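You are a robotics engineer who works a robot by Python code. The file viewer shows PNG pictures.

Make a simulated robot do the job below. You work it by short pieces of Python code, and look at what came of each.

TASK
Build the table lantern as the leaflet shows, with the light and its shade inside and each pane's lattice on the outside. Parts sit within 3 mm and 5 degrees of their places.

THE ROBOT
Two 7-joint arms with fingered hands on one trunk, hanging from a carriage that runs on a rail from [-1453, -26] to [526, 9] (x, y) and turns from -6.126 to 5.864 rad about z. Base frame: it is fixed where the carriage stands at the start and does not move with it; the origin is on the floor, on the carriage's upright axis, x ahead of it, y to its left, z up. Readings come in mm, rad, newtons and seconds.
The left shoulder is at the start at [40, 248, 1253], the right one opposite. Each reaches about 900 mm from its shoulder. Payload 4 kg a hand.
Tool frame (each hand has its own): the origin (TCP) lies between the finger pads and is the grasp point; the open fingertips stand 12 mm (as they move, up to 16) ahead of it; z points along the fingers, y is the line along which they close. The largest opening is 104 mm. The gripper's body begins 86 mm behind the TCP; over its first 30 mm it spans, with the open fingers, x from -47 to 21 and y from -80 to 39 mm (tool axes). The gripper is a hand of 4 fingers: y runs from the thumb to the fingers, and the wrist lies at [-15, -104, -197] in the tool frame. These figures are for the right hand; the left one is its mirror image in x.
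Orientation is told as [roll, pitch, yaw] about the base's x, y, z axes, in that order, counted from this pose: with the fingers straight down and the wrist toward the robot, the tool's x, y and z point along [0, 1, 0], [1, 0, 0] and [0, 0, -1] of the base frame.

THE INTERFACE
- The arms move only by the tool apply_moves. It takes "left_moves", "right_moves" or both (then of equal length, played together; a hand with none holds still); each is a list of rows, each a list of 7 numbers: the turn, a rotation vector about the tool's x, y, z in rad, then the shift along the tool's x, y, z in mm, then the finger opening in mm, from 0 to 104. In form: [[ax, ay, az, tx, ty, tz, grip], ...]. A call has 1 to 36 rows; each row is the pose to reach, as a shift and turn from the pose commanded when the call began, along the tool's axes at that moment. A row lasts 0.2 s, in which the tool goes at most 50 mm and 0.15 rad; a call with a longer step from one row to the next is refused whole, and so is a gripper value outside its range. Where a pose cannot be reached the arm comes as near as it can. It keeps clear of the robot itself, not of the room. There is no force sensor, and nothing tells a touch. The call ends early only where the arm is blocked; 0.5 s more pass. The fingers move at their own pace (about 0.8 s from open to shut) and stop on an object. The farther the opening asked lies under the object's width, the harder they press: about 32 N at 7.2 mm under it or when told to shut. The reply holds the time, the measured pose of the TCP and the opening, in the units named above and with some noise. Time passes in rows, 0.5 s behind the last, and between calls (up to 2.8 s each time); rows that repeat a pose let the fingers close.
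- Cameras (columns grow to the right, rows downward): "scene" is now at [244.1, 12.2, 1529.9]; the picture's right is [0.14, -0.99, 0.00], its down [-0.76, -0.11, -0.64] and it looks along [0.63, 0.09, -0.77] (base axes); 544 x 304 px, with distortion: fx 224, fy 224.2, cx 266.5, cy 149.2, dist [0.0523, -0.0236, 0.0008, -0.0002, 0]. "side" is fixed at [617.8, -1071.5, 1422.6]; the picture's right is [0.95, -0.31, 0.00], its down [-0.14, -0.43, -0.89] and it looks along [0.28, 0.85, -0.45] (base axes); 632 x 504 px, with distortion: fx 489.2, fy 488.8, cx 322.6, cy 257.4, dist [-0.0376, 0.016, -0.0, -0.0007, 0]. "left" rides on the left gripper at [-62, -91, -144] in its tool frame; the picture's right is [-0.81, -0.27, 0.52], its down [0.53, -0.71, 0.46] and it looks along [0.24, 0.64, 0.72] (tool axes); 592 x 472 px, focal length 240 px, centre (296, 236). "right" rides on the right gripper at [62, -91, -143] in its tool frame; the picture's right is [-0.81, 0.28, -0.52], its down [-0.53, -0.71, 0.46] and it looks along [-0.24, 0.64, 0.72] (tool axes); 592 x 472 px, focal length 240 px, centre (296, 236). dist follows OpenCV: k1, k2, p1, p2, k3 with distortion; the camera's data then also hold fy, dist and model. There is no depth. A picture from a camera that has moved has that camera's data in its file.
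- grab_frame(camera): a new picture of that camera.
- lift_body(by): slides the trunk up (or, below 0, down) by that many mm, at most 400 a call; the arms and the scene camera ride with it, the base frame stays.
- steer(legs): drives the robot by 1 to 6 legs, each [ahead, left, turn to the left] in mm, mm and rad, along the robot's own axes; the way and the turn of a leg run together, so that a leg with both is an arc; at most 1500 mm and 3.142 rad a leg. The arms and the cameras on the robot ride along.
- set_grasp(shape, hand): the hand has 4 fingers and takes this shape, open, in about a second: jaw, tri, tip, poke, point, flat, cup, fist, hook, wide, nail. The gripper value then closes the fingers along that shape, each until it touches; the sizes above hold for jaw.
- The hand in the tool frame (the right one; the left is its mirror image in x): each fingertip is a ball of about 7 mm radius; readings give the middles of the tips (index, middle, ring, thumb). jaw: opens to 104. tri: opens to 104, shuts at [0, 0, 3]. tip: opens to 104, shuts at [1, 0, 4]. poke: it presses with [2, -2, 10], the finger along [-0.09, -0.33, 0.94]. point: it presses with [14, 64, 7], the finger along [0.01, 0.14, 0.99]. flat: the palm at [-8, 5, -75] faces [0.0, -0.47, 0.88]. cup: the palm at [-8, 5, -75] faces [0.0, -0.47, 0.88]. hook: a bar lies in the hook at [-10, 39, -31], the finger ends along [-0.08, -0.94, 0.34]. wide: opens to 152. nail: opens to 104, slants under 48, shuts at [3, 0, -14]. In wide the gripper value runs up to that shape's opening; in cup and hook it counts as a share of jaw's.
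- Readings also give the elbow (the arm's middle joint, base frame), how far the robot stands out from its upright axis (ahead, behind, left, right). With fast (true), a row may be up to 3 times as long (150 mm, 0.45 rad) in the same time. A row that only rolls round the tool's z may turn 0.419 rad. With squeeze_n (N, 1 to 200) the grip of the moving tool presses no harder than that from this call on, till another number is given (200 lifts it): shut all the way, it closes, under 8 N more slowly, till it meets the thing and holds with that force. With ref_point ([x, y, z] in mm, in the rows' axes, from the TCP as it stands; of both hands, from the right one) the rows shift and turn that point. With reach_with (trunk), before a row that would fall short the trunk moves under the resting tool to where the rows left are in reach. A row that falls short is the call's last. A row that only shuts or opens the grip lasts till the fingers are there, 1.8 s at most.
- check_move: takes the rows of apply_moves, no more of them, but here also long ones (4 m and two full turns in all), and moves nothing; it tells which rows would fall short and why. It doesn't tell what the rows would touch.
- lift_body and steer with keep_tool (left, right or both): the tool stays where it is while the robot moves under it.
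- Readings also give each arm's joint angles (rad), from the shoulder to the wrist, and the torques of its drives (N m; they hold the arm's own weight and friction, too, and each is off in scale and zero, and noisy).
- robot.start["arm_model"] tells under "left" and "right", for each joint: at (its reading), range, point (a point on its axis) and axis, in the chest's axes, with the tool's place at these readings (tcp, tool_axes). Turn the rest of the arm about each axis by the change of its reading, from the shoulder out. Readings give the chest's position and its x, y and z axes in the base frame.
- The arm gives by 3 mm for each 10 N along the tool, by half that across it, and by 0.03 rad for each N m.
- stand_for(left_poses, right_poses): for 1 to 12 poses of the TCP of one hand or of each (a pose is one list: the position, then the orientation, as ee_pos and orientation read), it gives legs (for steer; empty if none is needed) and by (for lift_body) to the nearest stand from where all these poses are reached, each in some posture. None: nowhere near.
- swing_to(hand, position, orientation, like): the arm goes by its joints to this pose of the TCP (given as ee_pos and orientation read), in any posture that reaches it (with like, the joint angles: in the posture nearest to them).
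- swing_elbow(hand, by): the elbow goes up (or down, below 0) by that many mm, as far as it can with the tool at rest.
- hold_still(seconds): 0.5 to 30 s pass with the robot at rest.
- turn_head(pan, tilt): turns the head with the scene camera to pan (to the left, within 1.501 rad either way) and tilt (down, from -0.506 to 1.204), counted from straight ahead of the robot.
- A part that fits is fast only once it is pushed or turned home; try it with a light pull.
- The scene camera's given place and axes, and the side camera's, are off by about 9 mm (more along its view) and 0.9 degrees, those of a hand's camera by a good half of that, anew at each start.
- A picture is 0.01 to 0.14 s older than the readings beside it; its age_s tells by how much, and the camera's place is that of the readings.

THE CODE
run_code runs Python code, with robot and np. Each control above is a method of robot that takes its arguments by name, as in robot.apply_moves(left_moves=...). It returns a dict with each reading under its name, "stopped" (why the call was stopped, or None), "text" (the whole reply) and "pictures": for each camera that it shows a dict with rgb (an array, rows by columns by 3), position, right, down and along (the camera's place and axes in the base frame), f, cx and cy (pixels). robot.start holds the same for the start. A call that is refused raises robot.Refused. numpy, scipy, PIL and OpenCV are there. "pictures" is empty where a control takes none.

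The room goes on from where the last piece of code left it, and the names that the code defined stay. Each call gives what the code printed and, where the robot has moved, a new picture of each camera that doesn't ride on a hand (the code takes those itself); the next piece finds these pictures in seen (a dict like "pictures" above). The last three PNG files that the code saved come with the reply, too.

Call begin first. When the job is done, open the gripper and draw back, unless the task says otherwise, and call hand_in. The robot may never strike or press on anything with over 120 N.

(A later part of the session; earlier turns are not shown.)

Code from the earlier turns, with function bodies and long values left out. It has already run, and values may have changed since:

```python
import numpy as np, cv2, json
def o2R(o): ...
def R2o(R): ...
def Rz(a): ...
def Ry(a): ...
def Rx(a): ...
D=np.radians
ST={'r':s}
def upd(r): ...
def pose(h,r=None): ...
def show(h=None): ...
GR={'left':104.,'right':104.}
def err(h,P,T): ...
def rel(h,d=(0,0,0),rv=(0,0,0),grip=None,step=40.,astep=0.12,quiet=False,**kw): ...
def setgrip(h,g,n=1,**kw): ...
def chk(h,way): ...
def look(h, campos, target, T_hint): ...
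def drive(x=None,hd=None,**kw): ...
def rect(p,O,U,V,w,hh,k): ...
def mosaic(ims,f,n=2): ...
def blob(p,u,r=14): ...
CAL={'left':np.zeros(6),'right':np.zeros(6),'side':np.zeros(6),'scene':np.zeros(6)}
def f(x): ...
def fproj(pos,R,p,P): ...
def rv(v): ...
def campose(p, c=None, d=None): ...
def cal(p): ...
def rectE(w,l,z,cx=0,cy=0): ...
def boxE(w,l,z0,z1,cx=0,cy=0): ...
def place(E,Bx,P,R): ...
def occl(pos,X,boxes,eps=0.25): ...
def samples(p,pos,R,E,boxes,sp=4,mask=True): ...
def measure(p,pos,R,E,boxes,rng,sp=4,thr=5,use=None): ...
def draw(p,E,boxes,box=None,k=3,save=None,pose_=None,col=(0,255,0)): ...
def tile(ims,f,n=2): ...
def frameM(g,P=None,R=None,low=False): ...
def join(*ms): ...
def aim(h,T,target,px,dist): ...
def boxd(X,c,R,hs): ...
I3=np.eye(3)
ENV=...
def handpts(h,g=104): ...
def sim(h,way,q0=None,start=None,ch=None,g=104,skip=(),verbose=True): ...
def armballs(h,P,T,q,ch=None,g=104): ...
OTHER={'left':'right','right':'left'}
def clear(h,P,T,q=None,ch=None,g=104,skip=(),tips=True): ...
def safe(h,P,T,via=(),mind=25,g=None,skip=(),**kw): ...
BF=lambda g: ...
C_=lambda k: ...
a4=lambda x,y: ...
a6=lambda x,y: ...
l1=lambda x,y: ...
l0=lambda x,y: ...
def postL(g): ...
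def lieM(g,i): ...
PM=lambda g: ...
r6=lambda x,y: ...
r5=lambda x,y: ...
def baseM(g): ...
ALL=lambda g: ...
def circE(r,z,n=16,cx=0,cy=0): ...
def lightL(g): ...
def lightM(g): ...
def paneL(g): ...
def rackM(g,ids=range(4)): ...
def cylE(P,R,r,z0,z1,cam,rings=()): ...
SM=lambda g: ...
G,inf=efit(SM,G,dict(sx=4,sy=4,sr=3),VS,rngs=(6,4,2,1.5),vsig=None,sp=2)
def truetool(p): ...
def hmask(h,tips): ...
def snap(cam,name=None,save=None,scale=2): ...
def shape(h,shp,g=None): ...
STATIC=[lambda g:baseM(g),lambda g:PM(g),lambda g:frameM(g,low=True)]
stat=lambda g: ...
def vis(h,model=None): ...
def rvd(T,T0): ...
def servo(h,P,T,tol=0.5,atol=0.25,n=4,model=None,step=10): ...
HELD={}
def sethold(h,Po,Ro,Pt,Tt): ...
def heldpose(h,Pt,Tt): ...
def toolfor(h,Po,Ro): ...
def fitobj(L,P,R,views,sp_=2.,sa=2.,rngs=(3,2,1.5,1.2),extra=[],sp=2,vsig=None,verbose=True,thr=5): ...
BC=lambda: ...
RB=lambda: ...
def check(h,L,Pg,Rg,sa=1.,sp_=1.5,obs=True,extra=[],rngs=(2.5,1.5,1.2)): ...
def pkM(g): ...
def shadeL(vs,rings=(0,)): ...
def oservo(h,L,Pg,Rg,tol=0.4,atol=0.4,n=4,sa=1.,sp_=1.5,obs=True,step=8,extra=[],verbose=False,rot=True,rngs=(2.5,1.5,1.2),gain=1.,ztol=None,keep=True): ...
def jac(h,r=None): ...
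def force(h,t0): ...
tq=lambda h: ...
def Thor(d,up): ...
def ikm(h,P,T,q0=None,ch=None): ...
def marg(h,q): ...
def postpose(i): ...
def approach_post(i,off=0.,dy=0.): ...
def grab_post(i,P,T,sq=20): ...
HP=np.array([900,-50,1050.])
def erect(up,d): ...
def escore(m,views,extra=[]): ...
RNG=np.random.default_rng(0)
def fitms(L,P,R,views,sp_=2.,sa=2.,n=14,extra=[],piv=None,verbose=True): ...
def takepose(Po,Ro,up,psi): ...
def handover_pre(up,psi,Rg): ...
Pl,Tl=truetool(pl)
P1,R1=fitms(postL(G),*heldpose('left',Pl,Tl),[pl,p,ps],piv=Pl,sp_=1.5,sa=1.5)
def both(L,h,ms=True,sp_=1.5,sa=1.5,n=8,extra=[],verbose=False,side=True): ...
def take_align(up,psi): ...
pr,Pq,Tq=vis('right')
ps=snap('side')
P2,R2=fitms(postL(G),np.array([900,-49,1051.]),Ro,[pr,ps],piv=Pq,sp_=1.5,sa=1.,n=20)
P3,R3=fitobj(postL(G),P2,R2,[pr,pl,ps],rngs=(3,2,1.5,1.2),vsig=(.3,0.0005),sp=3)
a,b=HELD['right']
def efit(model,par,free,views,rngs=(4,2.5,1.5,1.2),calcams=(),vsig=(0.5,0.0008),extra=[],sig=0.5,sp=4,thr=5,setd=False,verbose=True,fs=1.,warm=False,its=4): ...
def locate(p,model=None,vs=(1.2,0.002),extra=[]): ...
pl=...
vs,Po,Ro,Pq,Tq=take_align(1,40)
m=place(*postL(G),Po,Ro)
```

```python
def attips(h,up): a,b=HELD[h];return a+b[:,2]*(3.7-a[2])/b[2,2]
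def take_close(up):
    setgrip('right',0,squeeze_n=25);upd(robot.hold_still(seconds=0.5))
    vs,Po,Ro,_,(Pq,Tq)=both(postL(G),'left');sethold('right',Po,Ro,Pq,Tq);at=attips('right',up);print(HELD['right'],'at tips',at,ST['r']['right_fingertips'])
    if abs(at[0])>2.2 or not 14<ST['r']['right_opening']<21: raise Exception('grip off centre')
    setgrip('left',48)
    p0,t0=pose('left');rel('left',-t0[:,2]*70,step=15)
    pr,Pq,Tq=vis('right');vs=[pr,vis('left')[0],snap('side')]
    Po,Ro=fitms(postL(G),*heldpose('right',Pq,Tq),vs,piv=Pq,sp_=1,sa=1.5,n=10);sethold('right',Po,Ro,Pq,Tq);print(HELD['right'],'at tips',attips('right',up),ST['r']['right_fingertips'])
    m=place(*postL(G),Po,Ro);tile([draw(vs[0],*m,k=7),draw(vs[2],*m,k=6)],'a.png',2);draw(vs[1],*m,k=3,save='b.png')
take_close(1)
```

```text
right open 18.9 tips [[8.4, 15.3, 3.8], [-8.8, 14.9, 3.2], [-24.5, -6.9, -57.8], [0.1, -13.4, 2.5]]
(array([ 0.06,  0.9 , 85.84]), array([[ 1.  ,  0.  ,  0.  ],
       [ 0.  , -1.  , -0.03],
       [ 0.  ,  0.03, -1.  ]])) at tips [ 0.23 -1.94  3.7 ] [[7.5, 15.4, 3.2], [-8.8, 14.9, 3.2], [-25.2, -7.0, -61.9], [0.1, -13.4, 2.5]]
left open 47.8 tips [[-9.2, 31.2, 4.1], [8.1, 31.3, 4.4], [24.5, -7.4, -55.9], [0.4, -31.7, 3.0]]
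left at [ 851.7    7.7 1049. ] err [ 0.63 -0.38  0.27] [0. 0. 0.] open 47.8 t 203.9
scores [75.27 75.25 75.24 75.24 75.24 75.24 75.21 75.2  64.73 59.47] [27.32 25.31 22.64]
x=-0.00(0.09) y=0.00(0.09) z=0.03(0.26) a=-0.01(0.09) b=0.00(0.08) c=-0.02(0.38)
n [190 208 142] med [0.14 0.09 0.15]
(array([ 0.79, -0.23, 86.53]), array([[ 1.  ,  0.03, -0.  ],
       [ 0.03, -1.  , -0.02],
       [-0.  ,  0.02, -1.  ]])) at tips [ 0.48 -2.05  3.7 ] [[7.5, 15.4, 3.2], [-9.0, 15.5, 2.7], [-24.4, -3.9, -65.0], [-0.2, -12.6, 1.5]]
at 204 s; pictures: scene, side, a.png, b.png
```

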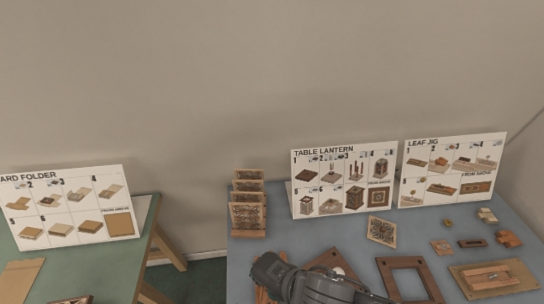

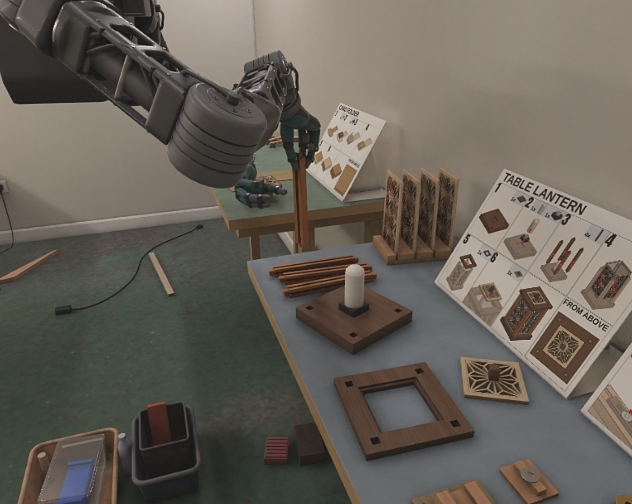

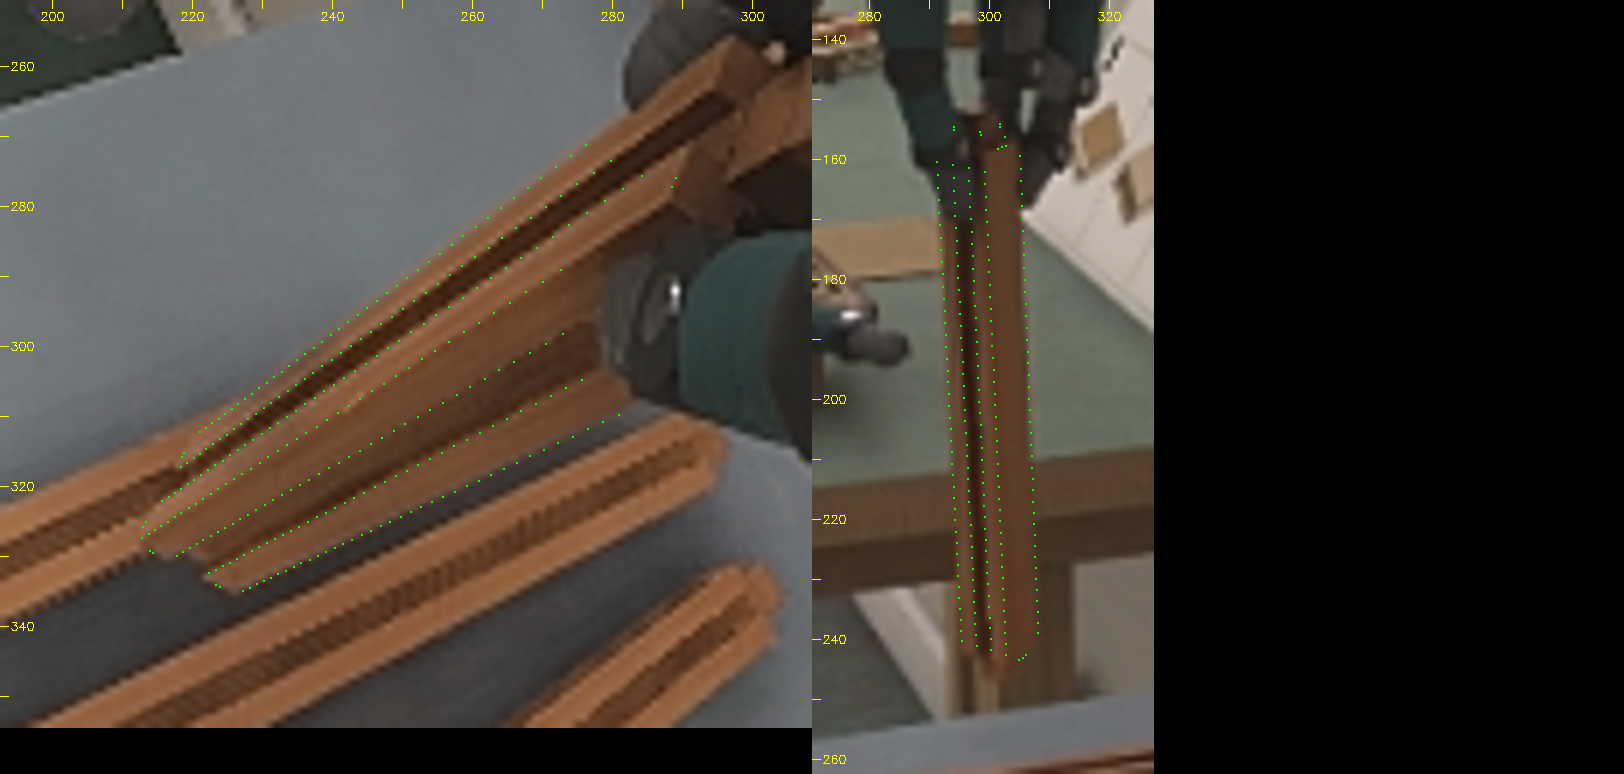

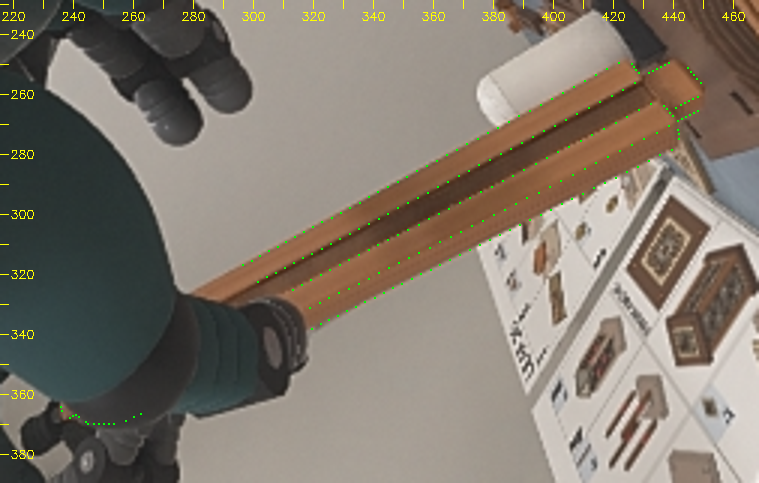

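```python
def postB(g):
    E,Bx=postL(g);l=g['pl']/2
    return np.array(E)+[0,0,l],[(np.array(c)+[0,0,l],hs) for c,hs in Bx]
SW=np.array([[0,1,0],[1,0,0],[0,0,-1.]])
def toB(h,up):
    a,b=HELD[h];b=b if up>0 else b@SW;HELD[h]=(a-b[:,2]*G['pl']/2,b)
HU={1:(1,1,180),2:(1,-1,90),3:(-1,-1,0),4:(-1,1,270)}
def hole(k): u,v,a=HU[k];return BC()+RB()@np.array([u,v,0])*G['pitch']/2,RB()@Rz(D(a))
toB('right',1)
Ph,Rh=hole(2);P,T=toolfor('right',Ph+[0,0,40],Rh);print(P,np.degrees(R2o(T)))
p0,t0=pose('right')
safe('right',P,T,via=[(p0+[0,0,20],t0),([1030,-140,1160],T),([1050,-260,1160],T),(P+[0,0,30],T)],step=25,astep=.06,mind=20)
To=o2R(D([10,5,-45]));Po_=aim('left',To,Ph+[0,0,20],(400,150),400);print(Po_)
p0,t0=pose('left')
Po_=np.array([1010,-90,1010.])
safe('left',Po_,To,via=[(p0+[0,0,30],t0),([930,-20,1060],To)],step=30)
vs,Po,Ro,_,_=both(postB(G),'right',verbose=True);print(Po-Ph,np.degrees(rvd(Ro,Rh)),HELD['right'])
m=join(place(*postB(G),Po,Ro),stat(G));tile([draw(vs[0],*m,k=5,box=(160,240,320,400)),draw(vs[2],*m,k=4,box=(310,150,450,350))],'a.png',2);draw(vs[1],*m,k=2,box=(0,0,592,472),save='b.png')
```

```text
[1031.09 -307.79 1117.82] [-0.22  1.26 24.8 ]
right at [1032.7 -310.5 1116.3] err [-1.61  2.71  1.52] [-0.28  0.5   0.16] open 14.9 t 208.0
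[1010.56  -90.51 1081.24]
left at [1010.6  -90.9 1012.6] err [-0.6  0.9 -2.6] [-0.17  0.19  0.17] open 47.8 t 213.1
scores [74.12 74.1  74.09 74.06 74.03 74.03 74.   51.28] [24.53 25.88 23.71]
x=0.05(0.16) y=-0.04(0.17) z=0.15(0.50) a=-0.02(0.08) b=-0.04(0.10) c=0.00(0.41)
n [187 276 166] med [0.15 0.16 0.23]
[ 5.5  -3.07 38.61] [-0.51 -0.63  0.5 ] (array([ -0.02,   1.83, 189.79]), array([[ 1.  ,  0.01,  0.01],
       [ 0.01, -1.  , -0.02],
       [ 0.01,  0.02, -1.  ]]))
at 213 s; pictures: scene, side, a.png, b.png
```

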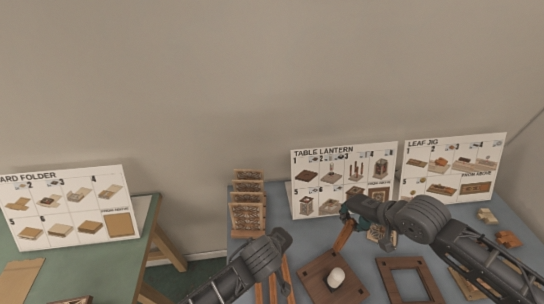

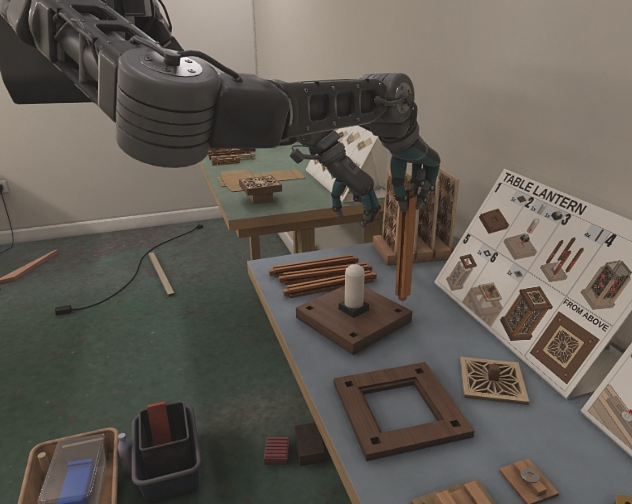

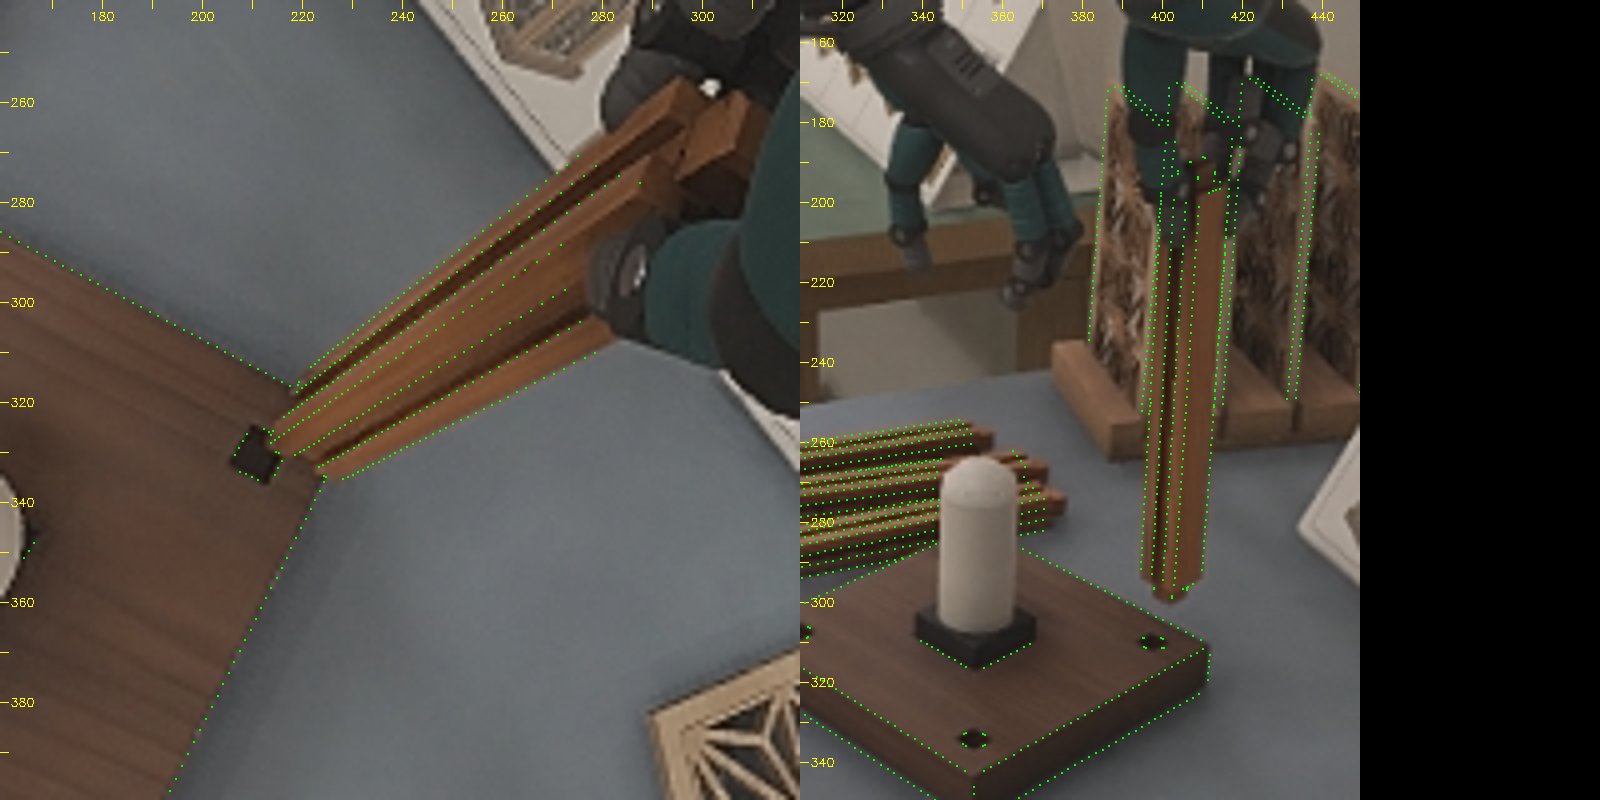

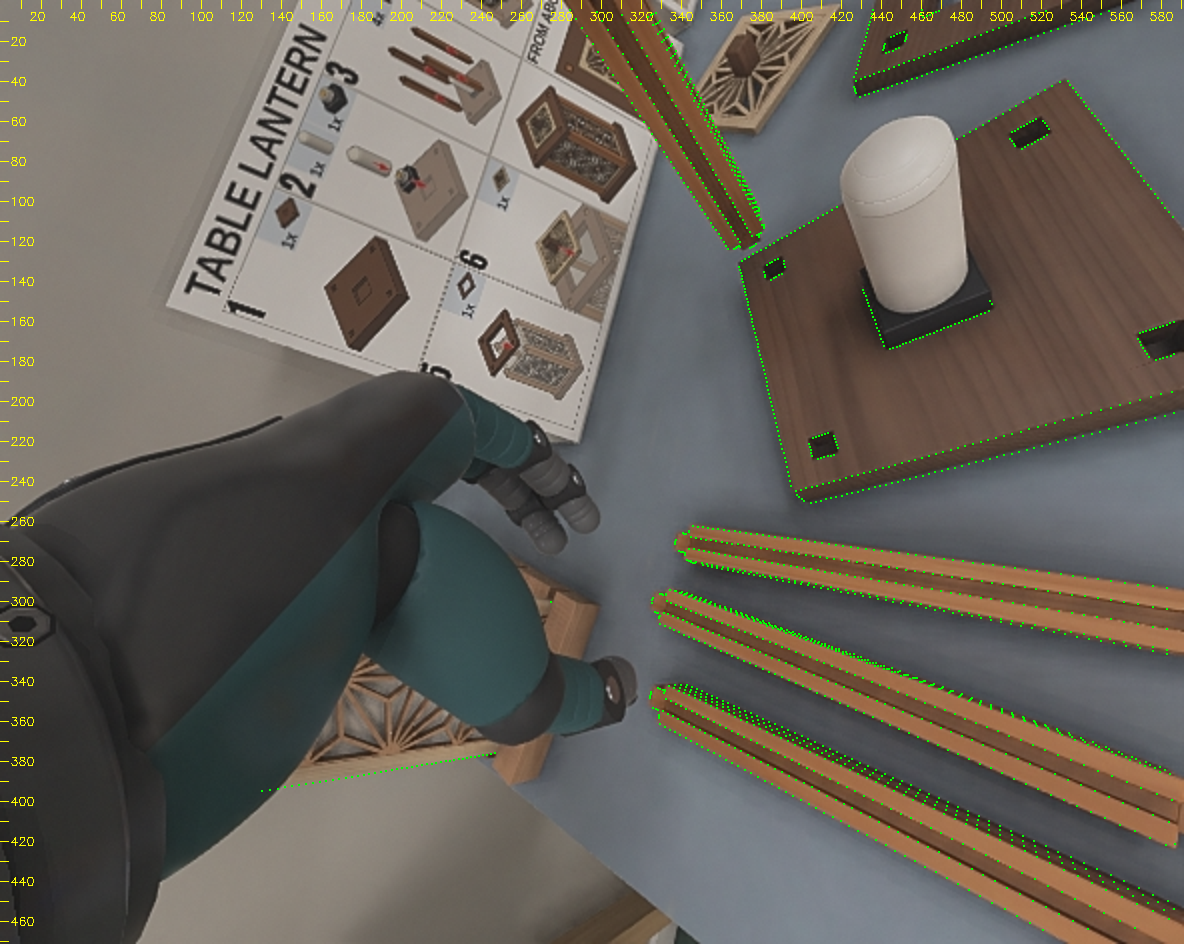

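```python
def pservo(h,L,Pg,Rg,tol=.4,ztol=1.,atol=.35,n=6,extra=[],ms_first=False,nrot=3,step=8,sp_=1.,sa=.6,gain=.75):
    for i in range(n+1):
        vs,Po,Ro,(Pt,Tt),_=both(L,h,ms=True,n=6 if(ms_first and i==0) else 2,sp_=sp_,sa=sa,extra=extra)
        e=np.array(Pg)-Po;a=rvd(Rg,Ro);print(' err',e,np.degrees(a),'inhand',HELD[h][0])
        aok=np.degrees(np.abs(a).max())<atol or i>=nrot
        if (np.abs(e[:2]).max()<tol and abs(e[2])<ztol and aok) or i==n: break
        if aok: a=a*0
        if np.linalg.norm(e)<3: e=e*gain
        rel(h,e+(rv(a)@(Pt-Po)-(Pt-Po)),a,step=step,astep=.03,quiet=True)
    return vs,Po,Ro
def closeup(vs,m,X,f='a.png',r=40,k=7):
    ims=[]
    for v in vs:
        u=fproj(*campose(v),v,np.array(X));ims.append(draw(v,*m,k=k,box=(u[0]-r,u[1]-r,u[0]+r,u[1]+r)))
    tile(ims,f,3)
vs,Po,Ro=pservo('right',postB(G),Ph+[0,0,20],Rh,tol=1,ztol=2,n=3)
vs,Po,Ro=pservo('right',postB(G),Ph+[0,0,15],Rh,nrot=0)
closeup(vs,join(place(*postB(G),Po,Ro),baseM(G)),Ph)
```

```text
err [ -5.5    3.07 -18.56] [ 0.5   0.62 -0.49] inhand [ -0.01   1.82 189.85]
 err [ 4.74 -1.54  0.5 ] [-0.06 -0.5  -0.33] inhand [  0.09   1.67 190.03]
 err [ 0.55  0.86 -0.45] [ 0.17  0.02 -0.37] inhand [ -0.1    2.   190.17]
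 err [-0.73  1.16 -0.29] [0.13 0.13 0.12] inhand [  0.13   1.69 190.1 ]
 err [-0.74  1.15 -5.31] [0.11 0.14 0.19] inhand [  0.15   1.69 190.08]
 err [ 0.22 -0.26 -0.05] [0.15 0.12 0.13] inhand [  0.16   1.7  190.01]
at 215 s; pictures: scene, side, a.png
```

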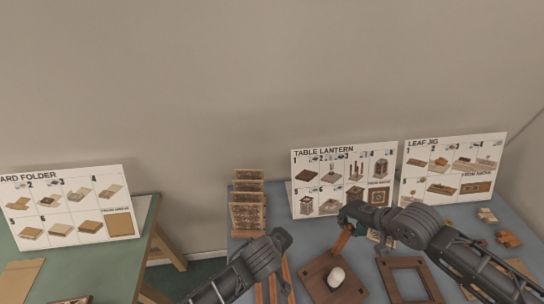

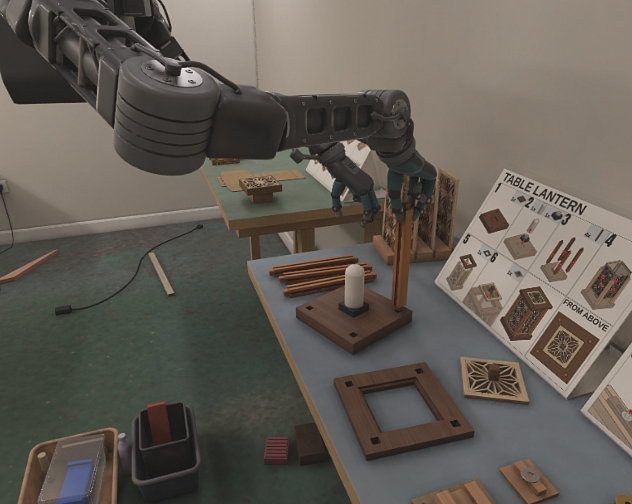

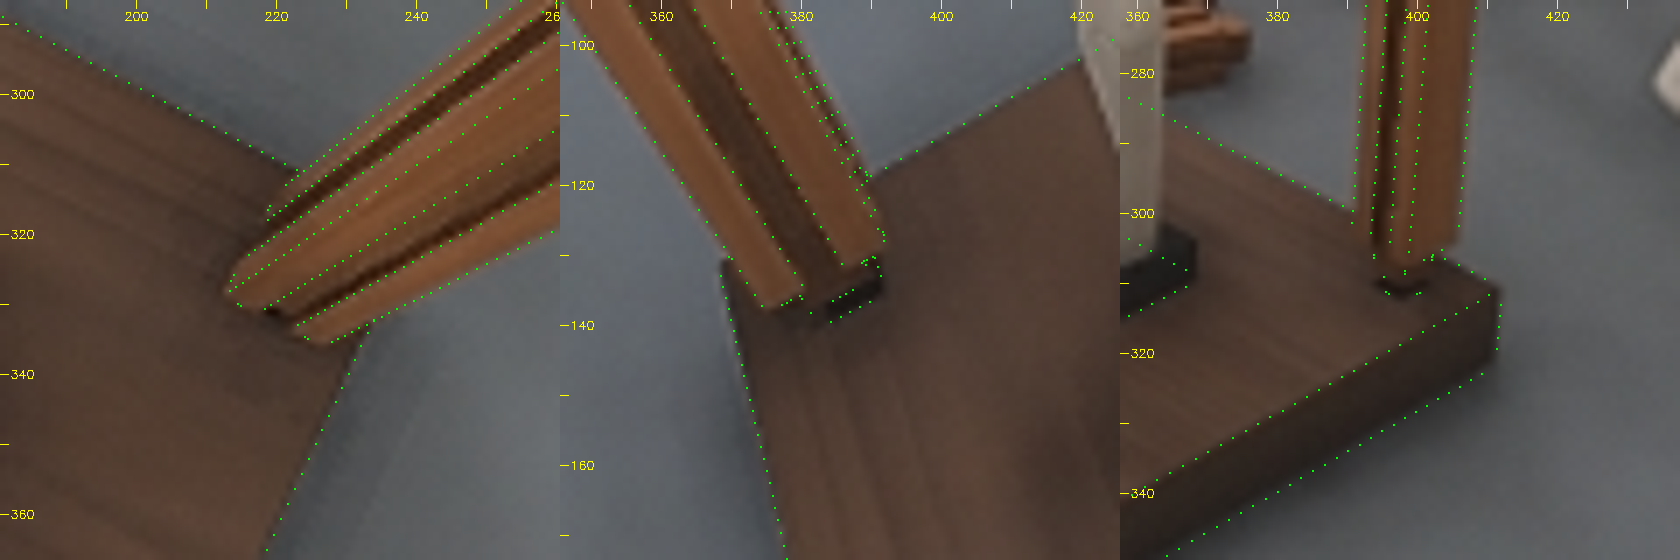

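```python
def descend(h,L,Pg,Rg,steps,Fmax=12,extra=[],t0=None,corr=0.5):
    e=np.zeros(3)
    for dz in steps:
        rel(h,[e[0]*corr,e[1]*corr,-dz],step=max(1.5,dz/3),quiet=True)
        if t0 is None: t0=tq(h)
        vs,Po,Ro,(Pt,Tt),_=both(L,h,ms=False,sp_=1,sa=.6,extra=extra);F=force(h,t0);e=np.array(Pg)-Po
        print('h %.2f'%-e[2],'xy',e[:2],'rot',np.degrees(rvd(Rg,Ro)),'tool z %.2f'%Pt[2],'F',F.round(1))
        if F[2]>Fmax: break
    return vs,Po,Ro,t0
vs,Po,Ro,t0=descend('right',postB(G),Ph,Rh,[2,3,3,3,3,2,2],extra=baseM(G)[1])
closeup(vs,join(place(*postB(G),Po,Ro),baseM(G)),Ph)
```

```text
h 13.13 xy [-0.92 -0.13] rot [0.22 0.14 0.35] tool z 1091.11 F [-0. -0. -0.]
h 10.63 xy [ 0.14 -0.22] rot [ 0.16 -0.21  0.78] tool z 1088.78 F [-0.5 -0.2  0.2]
h 6.71 xy [ 0.25 -0.25] rot [0.15 0.06 0.96] tool z 1084.79 F [-0.1 -0.1  0.1]
h 3.98 xy [ 0.18 -0.1 ] rot [-0.02  0.07  1.03] tool z 1082.11 F [-0.1 -0.2  0.2]
h 1.25 xy [ 0.15 -0.08] rot [-0.25 -0.13  0.68] tool z 1078.94 F [ 0.8  0.3 -0.4]
h 1.39 xy [ 0.13 -0.04] rot [-0.46 -0.05  0.61] tool z 1078.78 F [0.8 0.4 2.5]
h 1.40 xy [ 0.06 -0.08] rot [-0.47 -0.36  0.53] tool z 1078.63 F [0.9 0.5 5.2]
at 221 s; pictures: scene, side, a.png
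```

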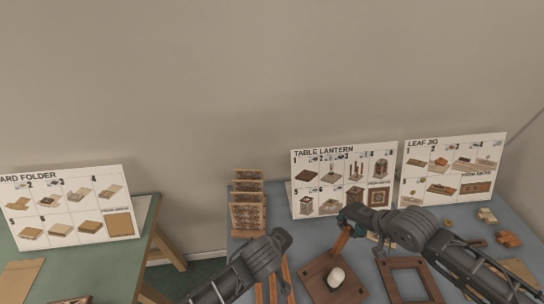

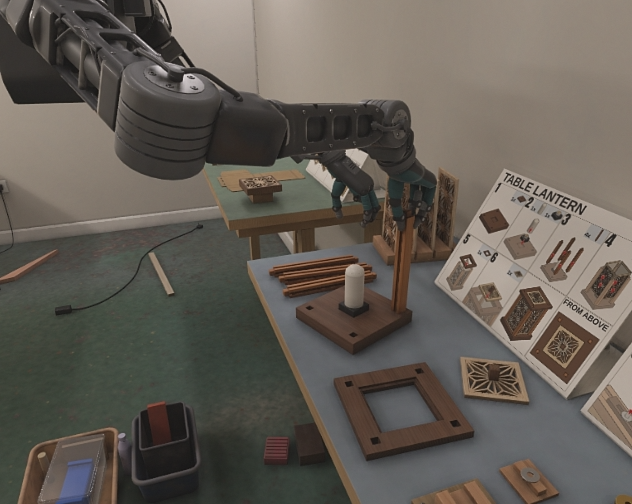

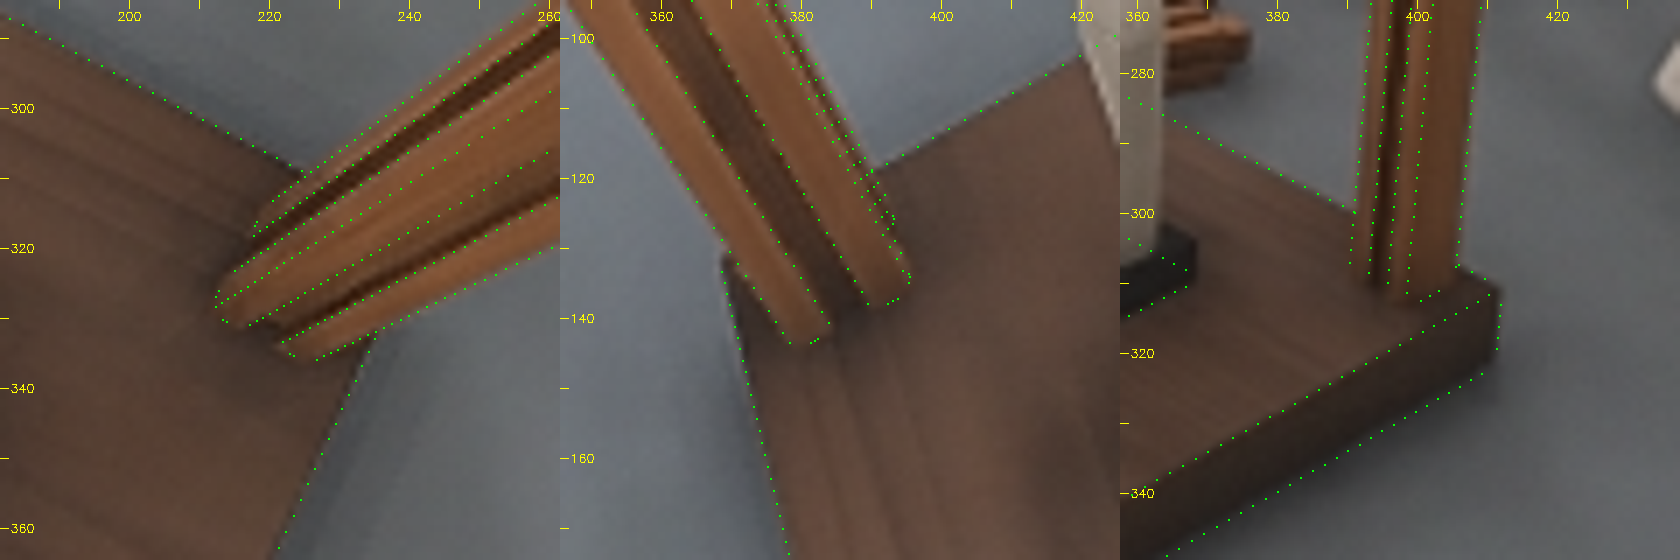

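```python
vs,Po,Ro,t0=descend('right',postB(G),Ph,Rh,[2,2,2,2],extra=baseM(G)[1],t0=t0,Fmax=16,corr=0)
print(HELD['right'],ST['r']['right_fingertips'])
```

```text
h 1.44 xy [ 0.02 -0.06] rot [-0.49 -0.62  0.51] tool z 1078.41 F [0.1 0.5 9. ]
h 1.42 xy [-0.01 -0.05] rot [-0.41 -0.93  0.58] tool z 1078.12 F [-0.7  0.2 14.3]
h 1.41 xy [-0.03  0.01] rot [-0.35 -1.24  0.62] tool z 1077.95 F [-0.4  0.5 15.9]
h 1.34 xy [-0.01 -0.01] rot [-0.27 -1.37  0.65] tool z 1077.55 F [ 0.2  0.7 18.2]
(array([  2.14,  -4.35, 188.12]), array([[ 1.  ,  0.02, -0.01],
       [ 0.02, -1.  ,  0.01],
       [-0.01, -0.01, -1.  ]])) [[7.7, 15.2, 2.9], [-10.0, 14.0, 2.8], [-24.4, -3.9, -65.0], [0.1, -12.1, 2.1]]
at 224 s; pictures: scene, side
```

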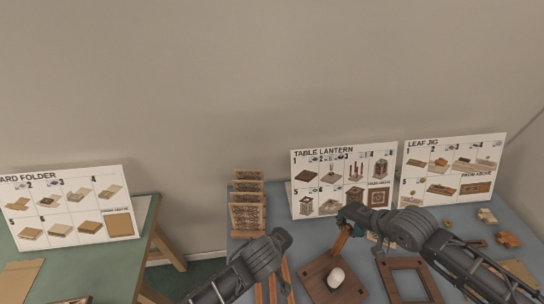

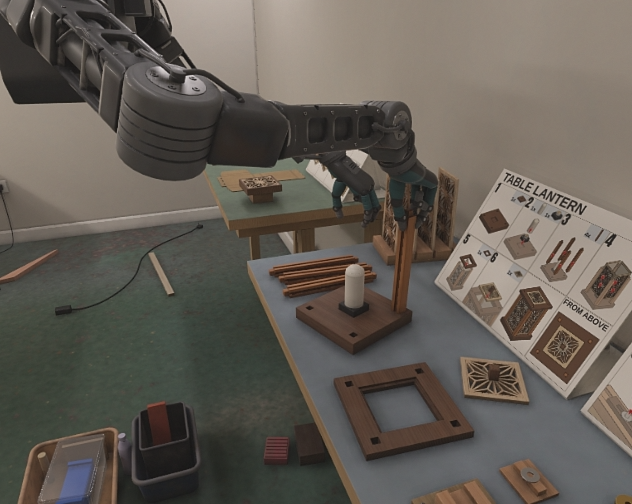

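```python
vs,Po,Ro,t0=descend('right',postB(G),Ph,Rh,[-4,-4,-2],extra=baseM(G)[1],t0=t0,Fmax=99,corr=0)
STAND={}
def release_post(k):
    Ph,Rh=hole(k)
    setgrip('right',46);rel('right',[0,0,65],step=12)
    vs=[vis('right')[0],vis('left')[0],snap('side')]
    Po,Ro=fitms(postB(G),Ph+[0,0,1.3],Rh,vs,sp_=.5,sa=.5,n=5,extra=baseM(G)[1]);print('post',k,Po-Ph,np.degrees(rvd(Ro,Rh)))
    STAND[k]=(Po,Ro);ENV['post%d'%k]=(Ph+[0,0,110],Rh,np.array([11,11,110.]))
    m=place(*postB(G),Po,Ro);tile([draw(vs[0],*m,k=6),draw(vs[1],*m,k=4),draw(vs[2],*m,k=4)],'a.png',3)
STATIC.append(lambda g:(np.zeros((0,2,3)),sum([place(*postB(g),*v)[1] for v in STAND.values()],[])))
release_post(2)
```

```text
h 1.64 xy [ 0.21 -0.09] rot [-0.18 -1.05  0.69] tool z 1078.19 F [ 0.3  0.5 12. ]
h 1.95 xy [ 0.26 -0.18] rot [-0.13 -0.79  0.9 ] tool z 1078.55 F [1.3 0.3 4.9]
h 2.01 xy [ 0.2  -0.09] rot [-0.22 -0.61  0.88] tool z 1078.81 F [0.9 0.1 2.2]
right open 48.4 tips [[8.4, 29.7, 3.5], [-8.6, 30.0, 3.0], [-25.2, -6.9, -55.4], [0.1, -32.0, 2.2]]
right at [1029.3 -309.6 1139.7] err [0.6 2.1 4.6] [-0.02  0.05  0.  ] open 48.2 t 229.2
scores [70.18 70.13 70.12 70.09 70.08] [23.04 24.44 22.71]
x=0.09(0.15) y=-0.04(0.18) z=0.04(0.35) a=-0.02(0.07) b=-0.04(0.07) c=0.01(0.32)
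n [177 347 162] med [0.16 0.16 0.21]
post 2 [-0.31  0.21  1.57] [0.14 0.12 0.56]
at 229 s; pictures: scene, side
```

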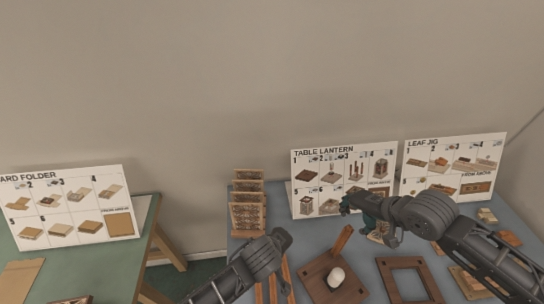

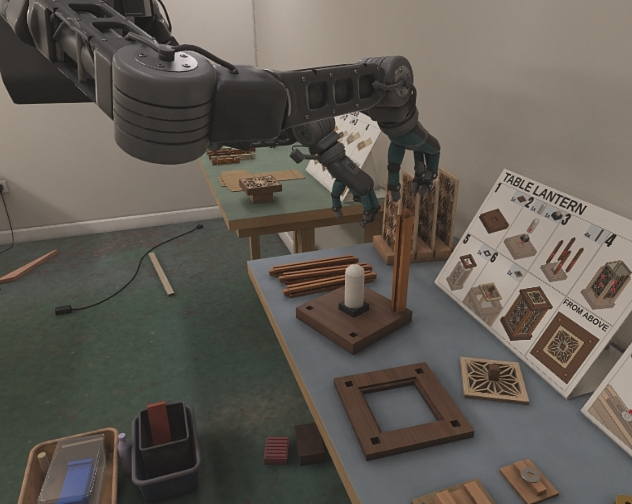

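```python
ROBS=([880,-270,1150],o2R(D([0,0,25])))
p0,t0=pose('right');safe('right',*ROBS,via=[(p0+[0,0,20],t0)],mind=10)
setgrip('left',34)
P,T=approach_post(3,off=-12)
grab_post(3,P,T)
```

```text
right at [ 881.  -266.7 1147.9] err [-1.  -3.3  2.1] [ 0.08  0.1  -0.04] open 48.2 t 230.6
left open 33.5 tips [[-8.5, 22.8, 3.5], [9.1, 23.3, 3.9], [25.7, -7.0, -54.8], [-0.1, -25.8, 2.8]]
left at [ 932.5 -130.   918.8] err [ 0.51 -0.98  1.67] [ 0.17 -0.05  0.  ] open 32.8 t 234.3
 servo [  0.04   0.2  -17.31] [ 0.21 -0.18 -0.02] [917] [0.15]
 servo [ 1.17 -0.93  0.5 ] [-0.32 -0.08 -0.07] [926] [0.14]
 servo [ 0.25  0.46 -0.01] [ 0.21 -0.04 -0.05] [905] [0.15]
 servo [  0.24   0.46 -24.  ] [ 0.21 -0.05 -0.05] [906] [0.15]
 servo [-0.98  0.7   0.19] [-0.21  0.26 -0.04] [872] [0.15]
 servo [-0.53  0.09  0.01] [-0.05  0.17 -0.08] [896] [0.14]
 servo [-0.52  0.09 -2.98] [-0.05  0.16 -0.08] [892] [0.14]
 servo [ 1.12  1.02 -0.37] [ 0.37 -0.32  0.42] [878] [0.15]
 servo [-0.4  -0.48 -0.22] [-0.15 -0.13  0.01] [893] [0.15]
left open 16.9 tips [[-8.4, 16.5, 4.4], [8.8, 16.6, 3.8], [24.9, -7.4, -59.9], [-1.2, -14.8, 3.2]]
x=-0.19(0.17) y=0.69(0.11) z=0.56(0.19) a=0.68(0.40) b=-0.13(0.15) c=1.73(0.08)
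n [197 144] med [0.1  0.18]
left at [ 933.4 -129.7  911.4] err [ 0.   0.7 -0.8] [0. 0. 0.] open 15.8 t 241.9
x=0.21(0.18) y=0.10(0.11) z=-0.20(0.18) a=-0.71(0.42) b=0.03(0.15) c=-0.32(0.08)
n [199 159] med [0.13 0.28]
(array([11.05,  0.25,  3.44]), array([[-0.  ,  0.02,  1.  ],
       [-0.01,  1.  , -0.02],
       [-1.  , -0.01, -0.  ]])) [[-8.4, 16.5, 4.4], [8.8, 16.6, 3.8], [24.3, -3.7, -66.9], [-0.1, -14.6, 3.0]]
at 242 s; pictures: scene, side, a.png
```

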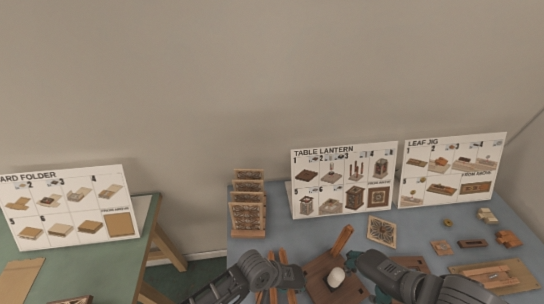

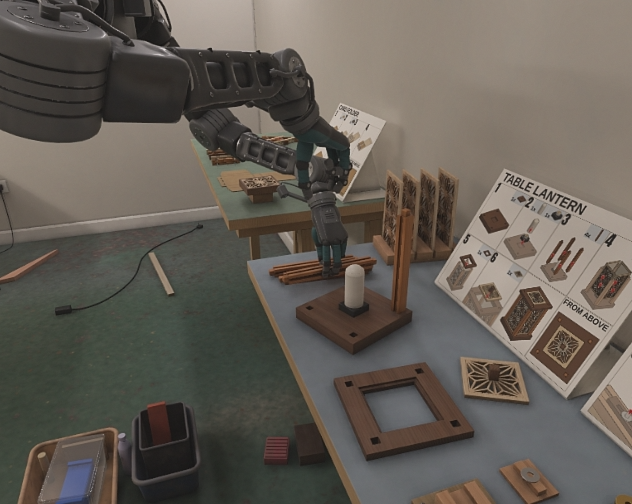

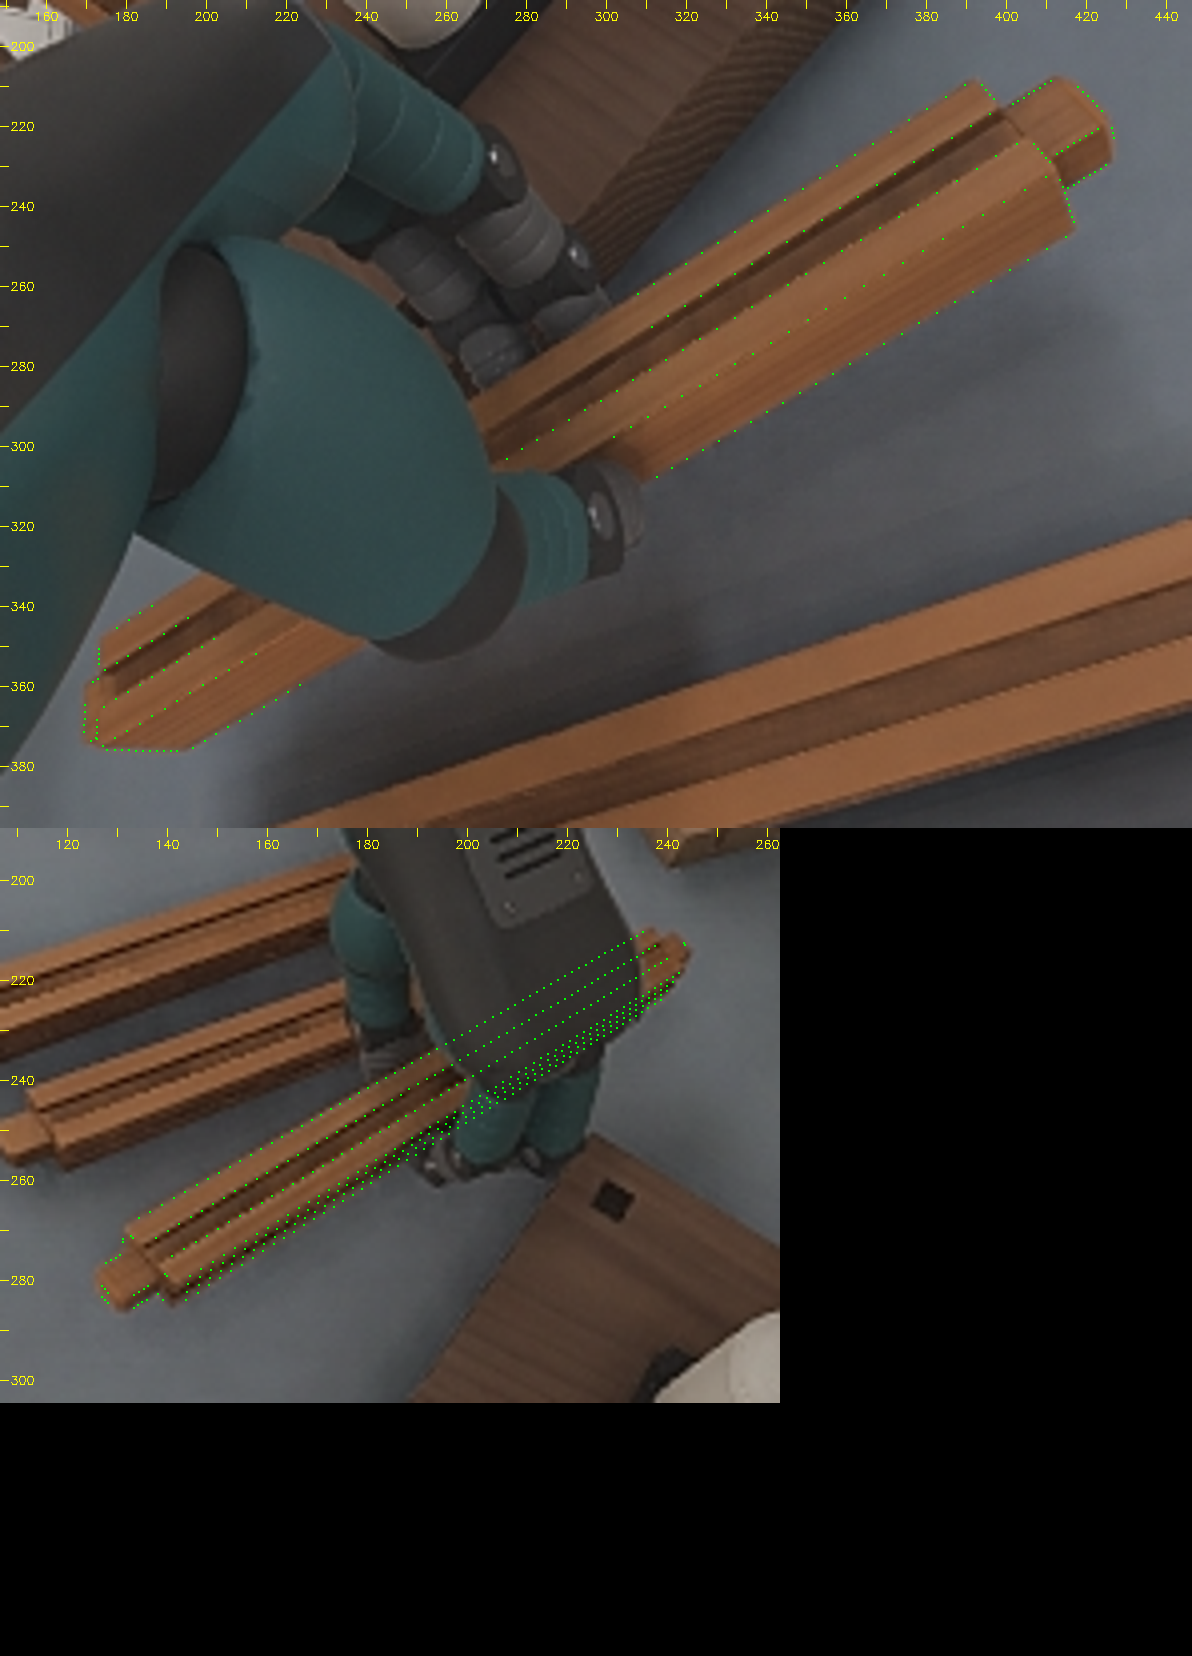

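```python
def erect(up,d):
    Rg=Rz(D(d+180))@(I3 if up>0 else Rx(np.pi))
    P,T=toolfor('left',HP,Rg);p0,t0=pose('left');via=[(p0+[0,0,30],t0),([920,-50,1040],t0)]
    r=chk('left',via+[(P,T)])
    if 'every row is in reach' not in r['text']: raise Exception('reach')
    safe('left',P,T,via=via,mind=15,g=22,step=30,astep=0.1,fix=1);show('left')
    return Rg
def handover_pre(up,psi,Rg):
    vs,Po,Ro,(Pt,Tt),_=both(postL(G),'left',n=12,sa=2);print('post',Po,np.degrees(rvd(Ro,Rg)),HELD['left'][0])
    P,T=takepose(Po,Ro,up,psi);p0,t0=pose('right')
    if GR['right']!=46: setgrip('right',46)
    safe('right',P+[0,0,65],T,via=[([p0[0],p0[1],P[2]+70],t0)],mind=10,g=48,step=30)
    vs,Po,Ro,_,(Pq,Tq)=both(postL(G),'left');P,T=takepose(Po,Ro,up,psi)
    servo('right',P+[0,0,45],T,tol=1,atol=.5,n=1)
    vs,Po,Ro,Pq,Tq=take_align(up,psi)
    print([(v['d'][:3],v['inf']['med']) for v in vs[:2]])
    m=place(*postL(G),Po,Ro);tile([draw(vs[1],*m,k=7),draw(vs[2],*m,k=6)],'a.png',2);draw(vs[0],*join(m,stat(G)),k=2,box=(0,0,592,472),save='b.png')
    return Po,Ro
Rg=erect(-1,-80)
Po,Ro=handover_pre(-1,10,Rg)
```

```text
every row is in reach
left fingertips at the last pose, as now bent (base frame): [[914.0, -47.0, 1069.0], [915.0, -47.0, 1051.0], [884.0, 18.0, 1034.0], [884.0, -52.0, 1060.0]]
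left at [ 898.6  -46.3 1060. ] err [ 0.34 -0.35  1.03] [-0.07 -0.24  0.17] open 16.6 t 248.4
left [898.6, -46.3, 1060.0] [-90.07  -0.97   9.45] open 16.6 q [-0.517, 0.038, -0.236, 1.847, 2.119, -0.403, -0.682] elb [461.7, 276.0, 1154.5]
t 248.4 robot [504.2, 10.9, -0.195] chest [505.1, 9.4, 1452.0]
post [ 899.55  -50.7  1049.24] [-0.41 -1.17 -0.61] [11.27  0.56  3.73]
right at [ 896.1  -52.6 1205.3] err [ 1.67  2.54 -4.08] [-0.07 -0.13  0.06] open 48.2 t 250.8
 servo [ -0.18   5.67 -24.14] [-1.37 -0.26  0.89] [534] [0.15]
 servo [ 0.18  0.88 -0.14] [ 0.14 -0.02 -0.13] [509] [0.15]
take err [ 1.88 -1.16 44.59] [ 0.11 -0.11 -0.11] post [ 899.12  -50.68 1050.02] [ 0.03 -0.03 -1.  ]
take err [ 1.87 -0.87 -0.9 ] [ 0.11 -0.22 -0.18] post [ 899.06  -50.54 1049.87] [ 0.03 -0.03 -1.  ]
take err [-0.76  0.83  0.02] [ 0.03 -0.15 -0.28] post [ 899.19  -50.71 1049.83] [ 0.03 -0.03 -1.  ]
take err [-1.22  0.64  0.5 ] [-0.   -0.21 -0.21] post [ 899.11  -50.62 1049.97] [ 0.03 -0.03 -1.  ]
take err [ 0.18 -0.45  0.3 ] [ 0.04 -0.18 -0.1 ] post [ 899.12  -50.61 1049.74] [ 0.03 -0.03 -1.  ]
[(array([-0.6 , -0.94,  0.2 ]), [0.14913181274838563]), (array([-0.27, -1.05, -0.29]), [0.1713117342099163])]
at 255 s; pictures: scene, side, a.png, b.png
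```

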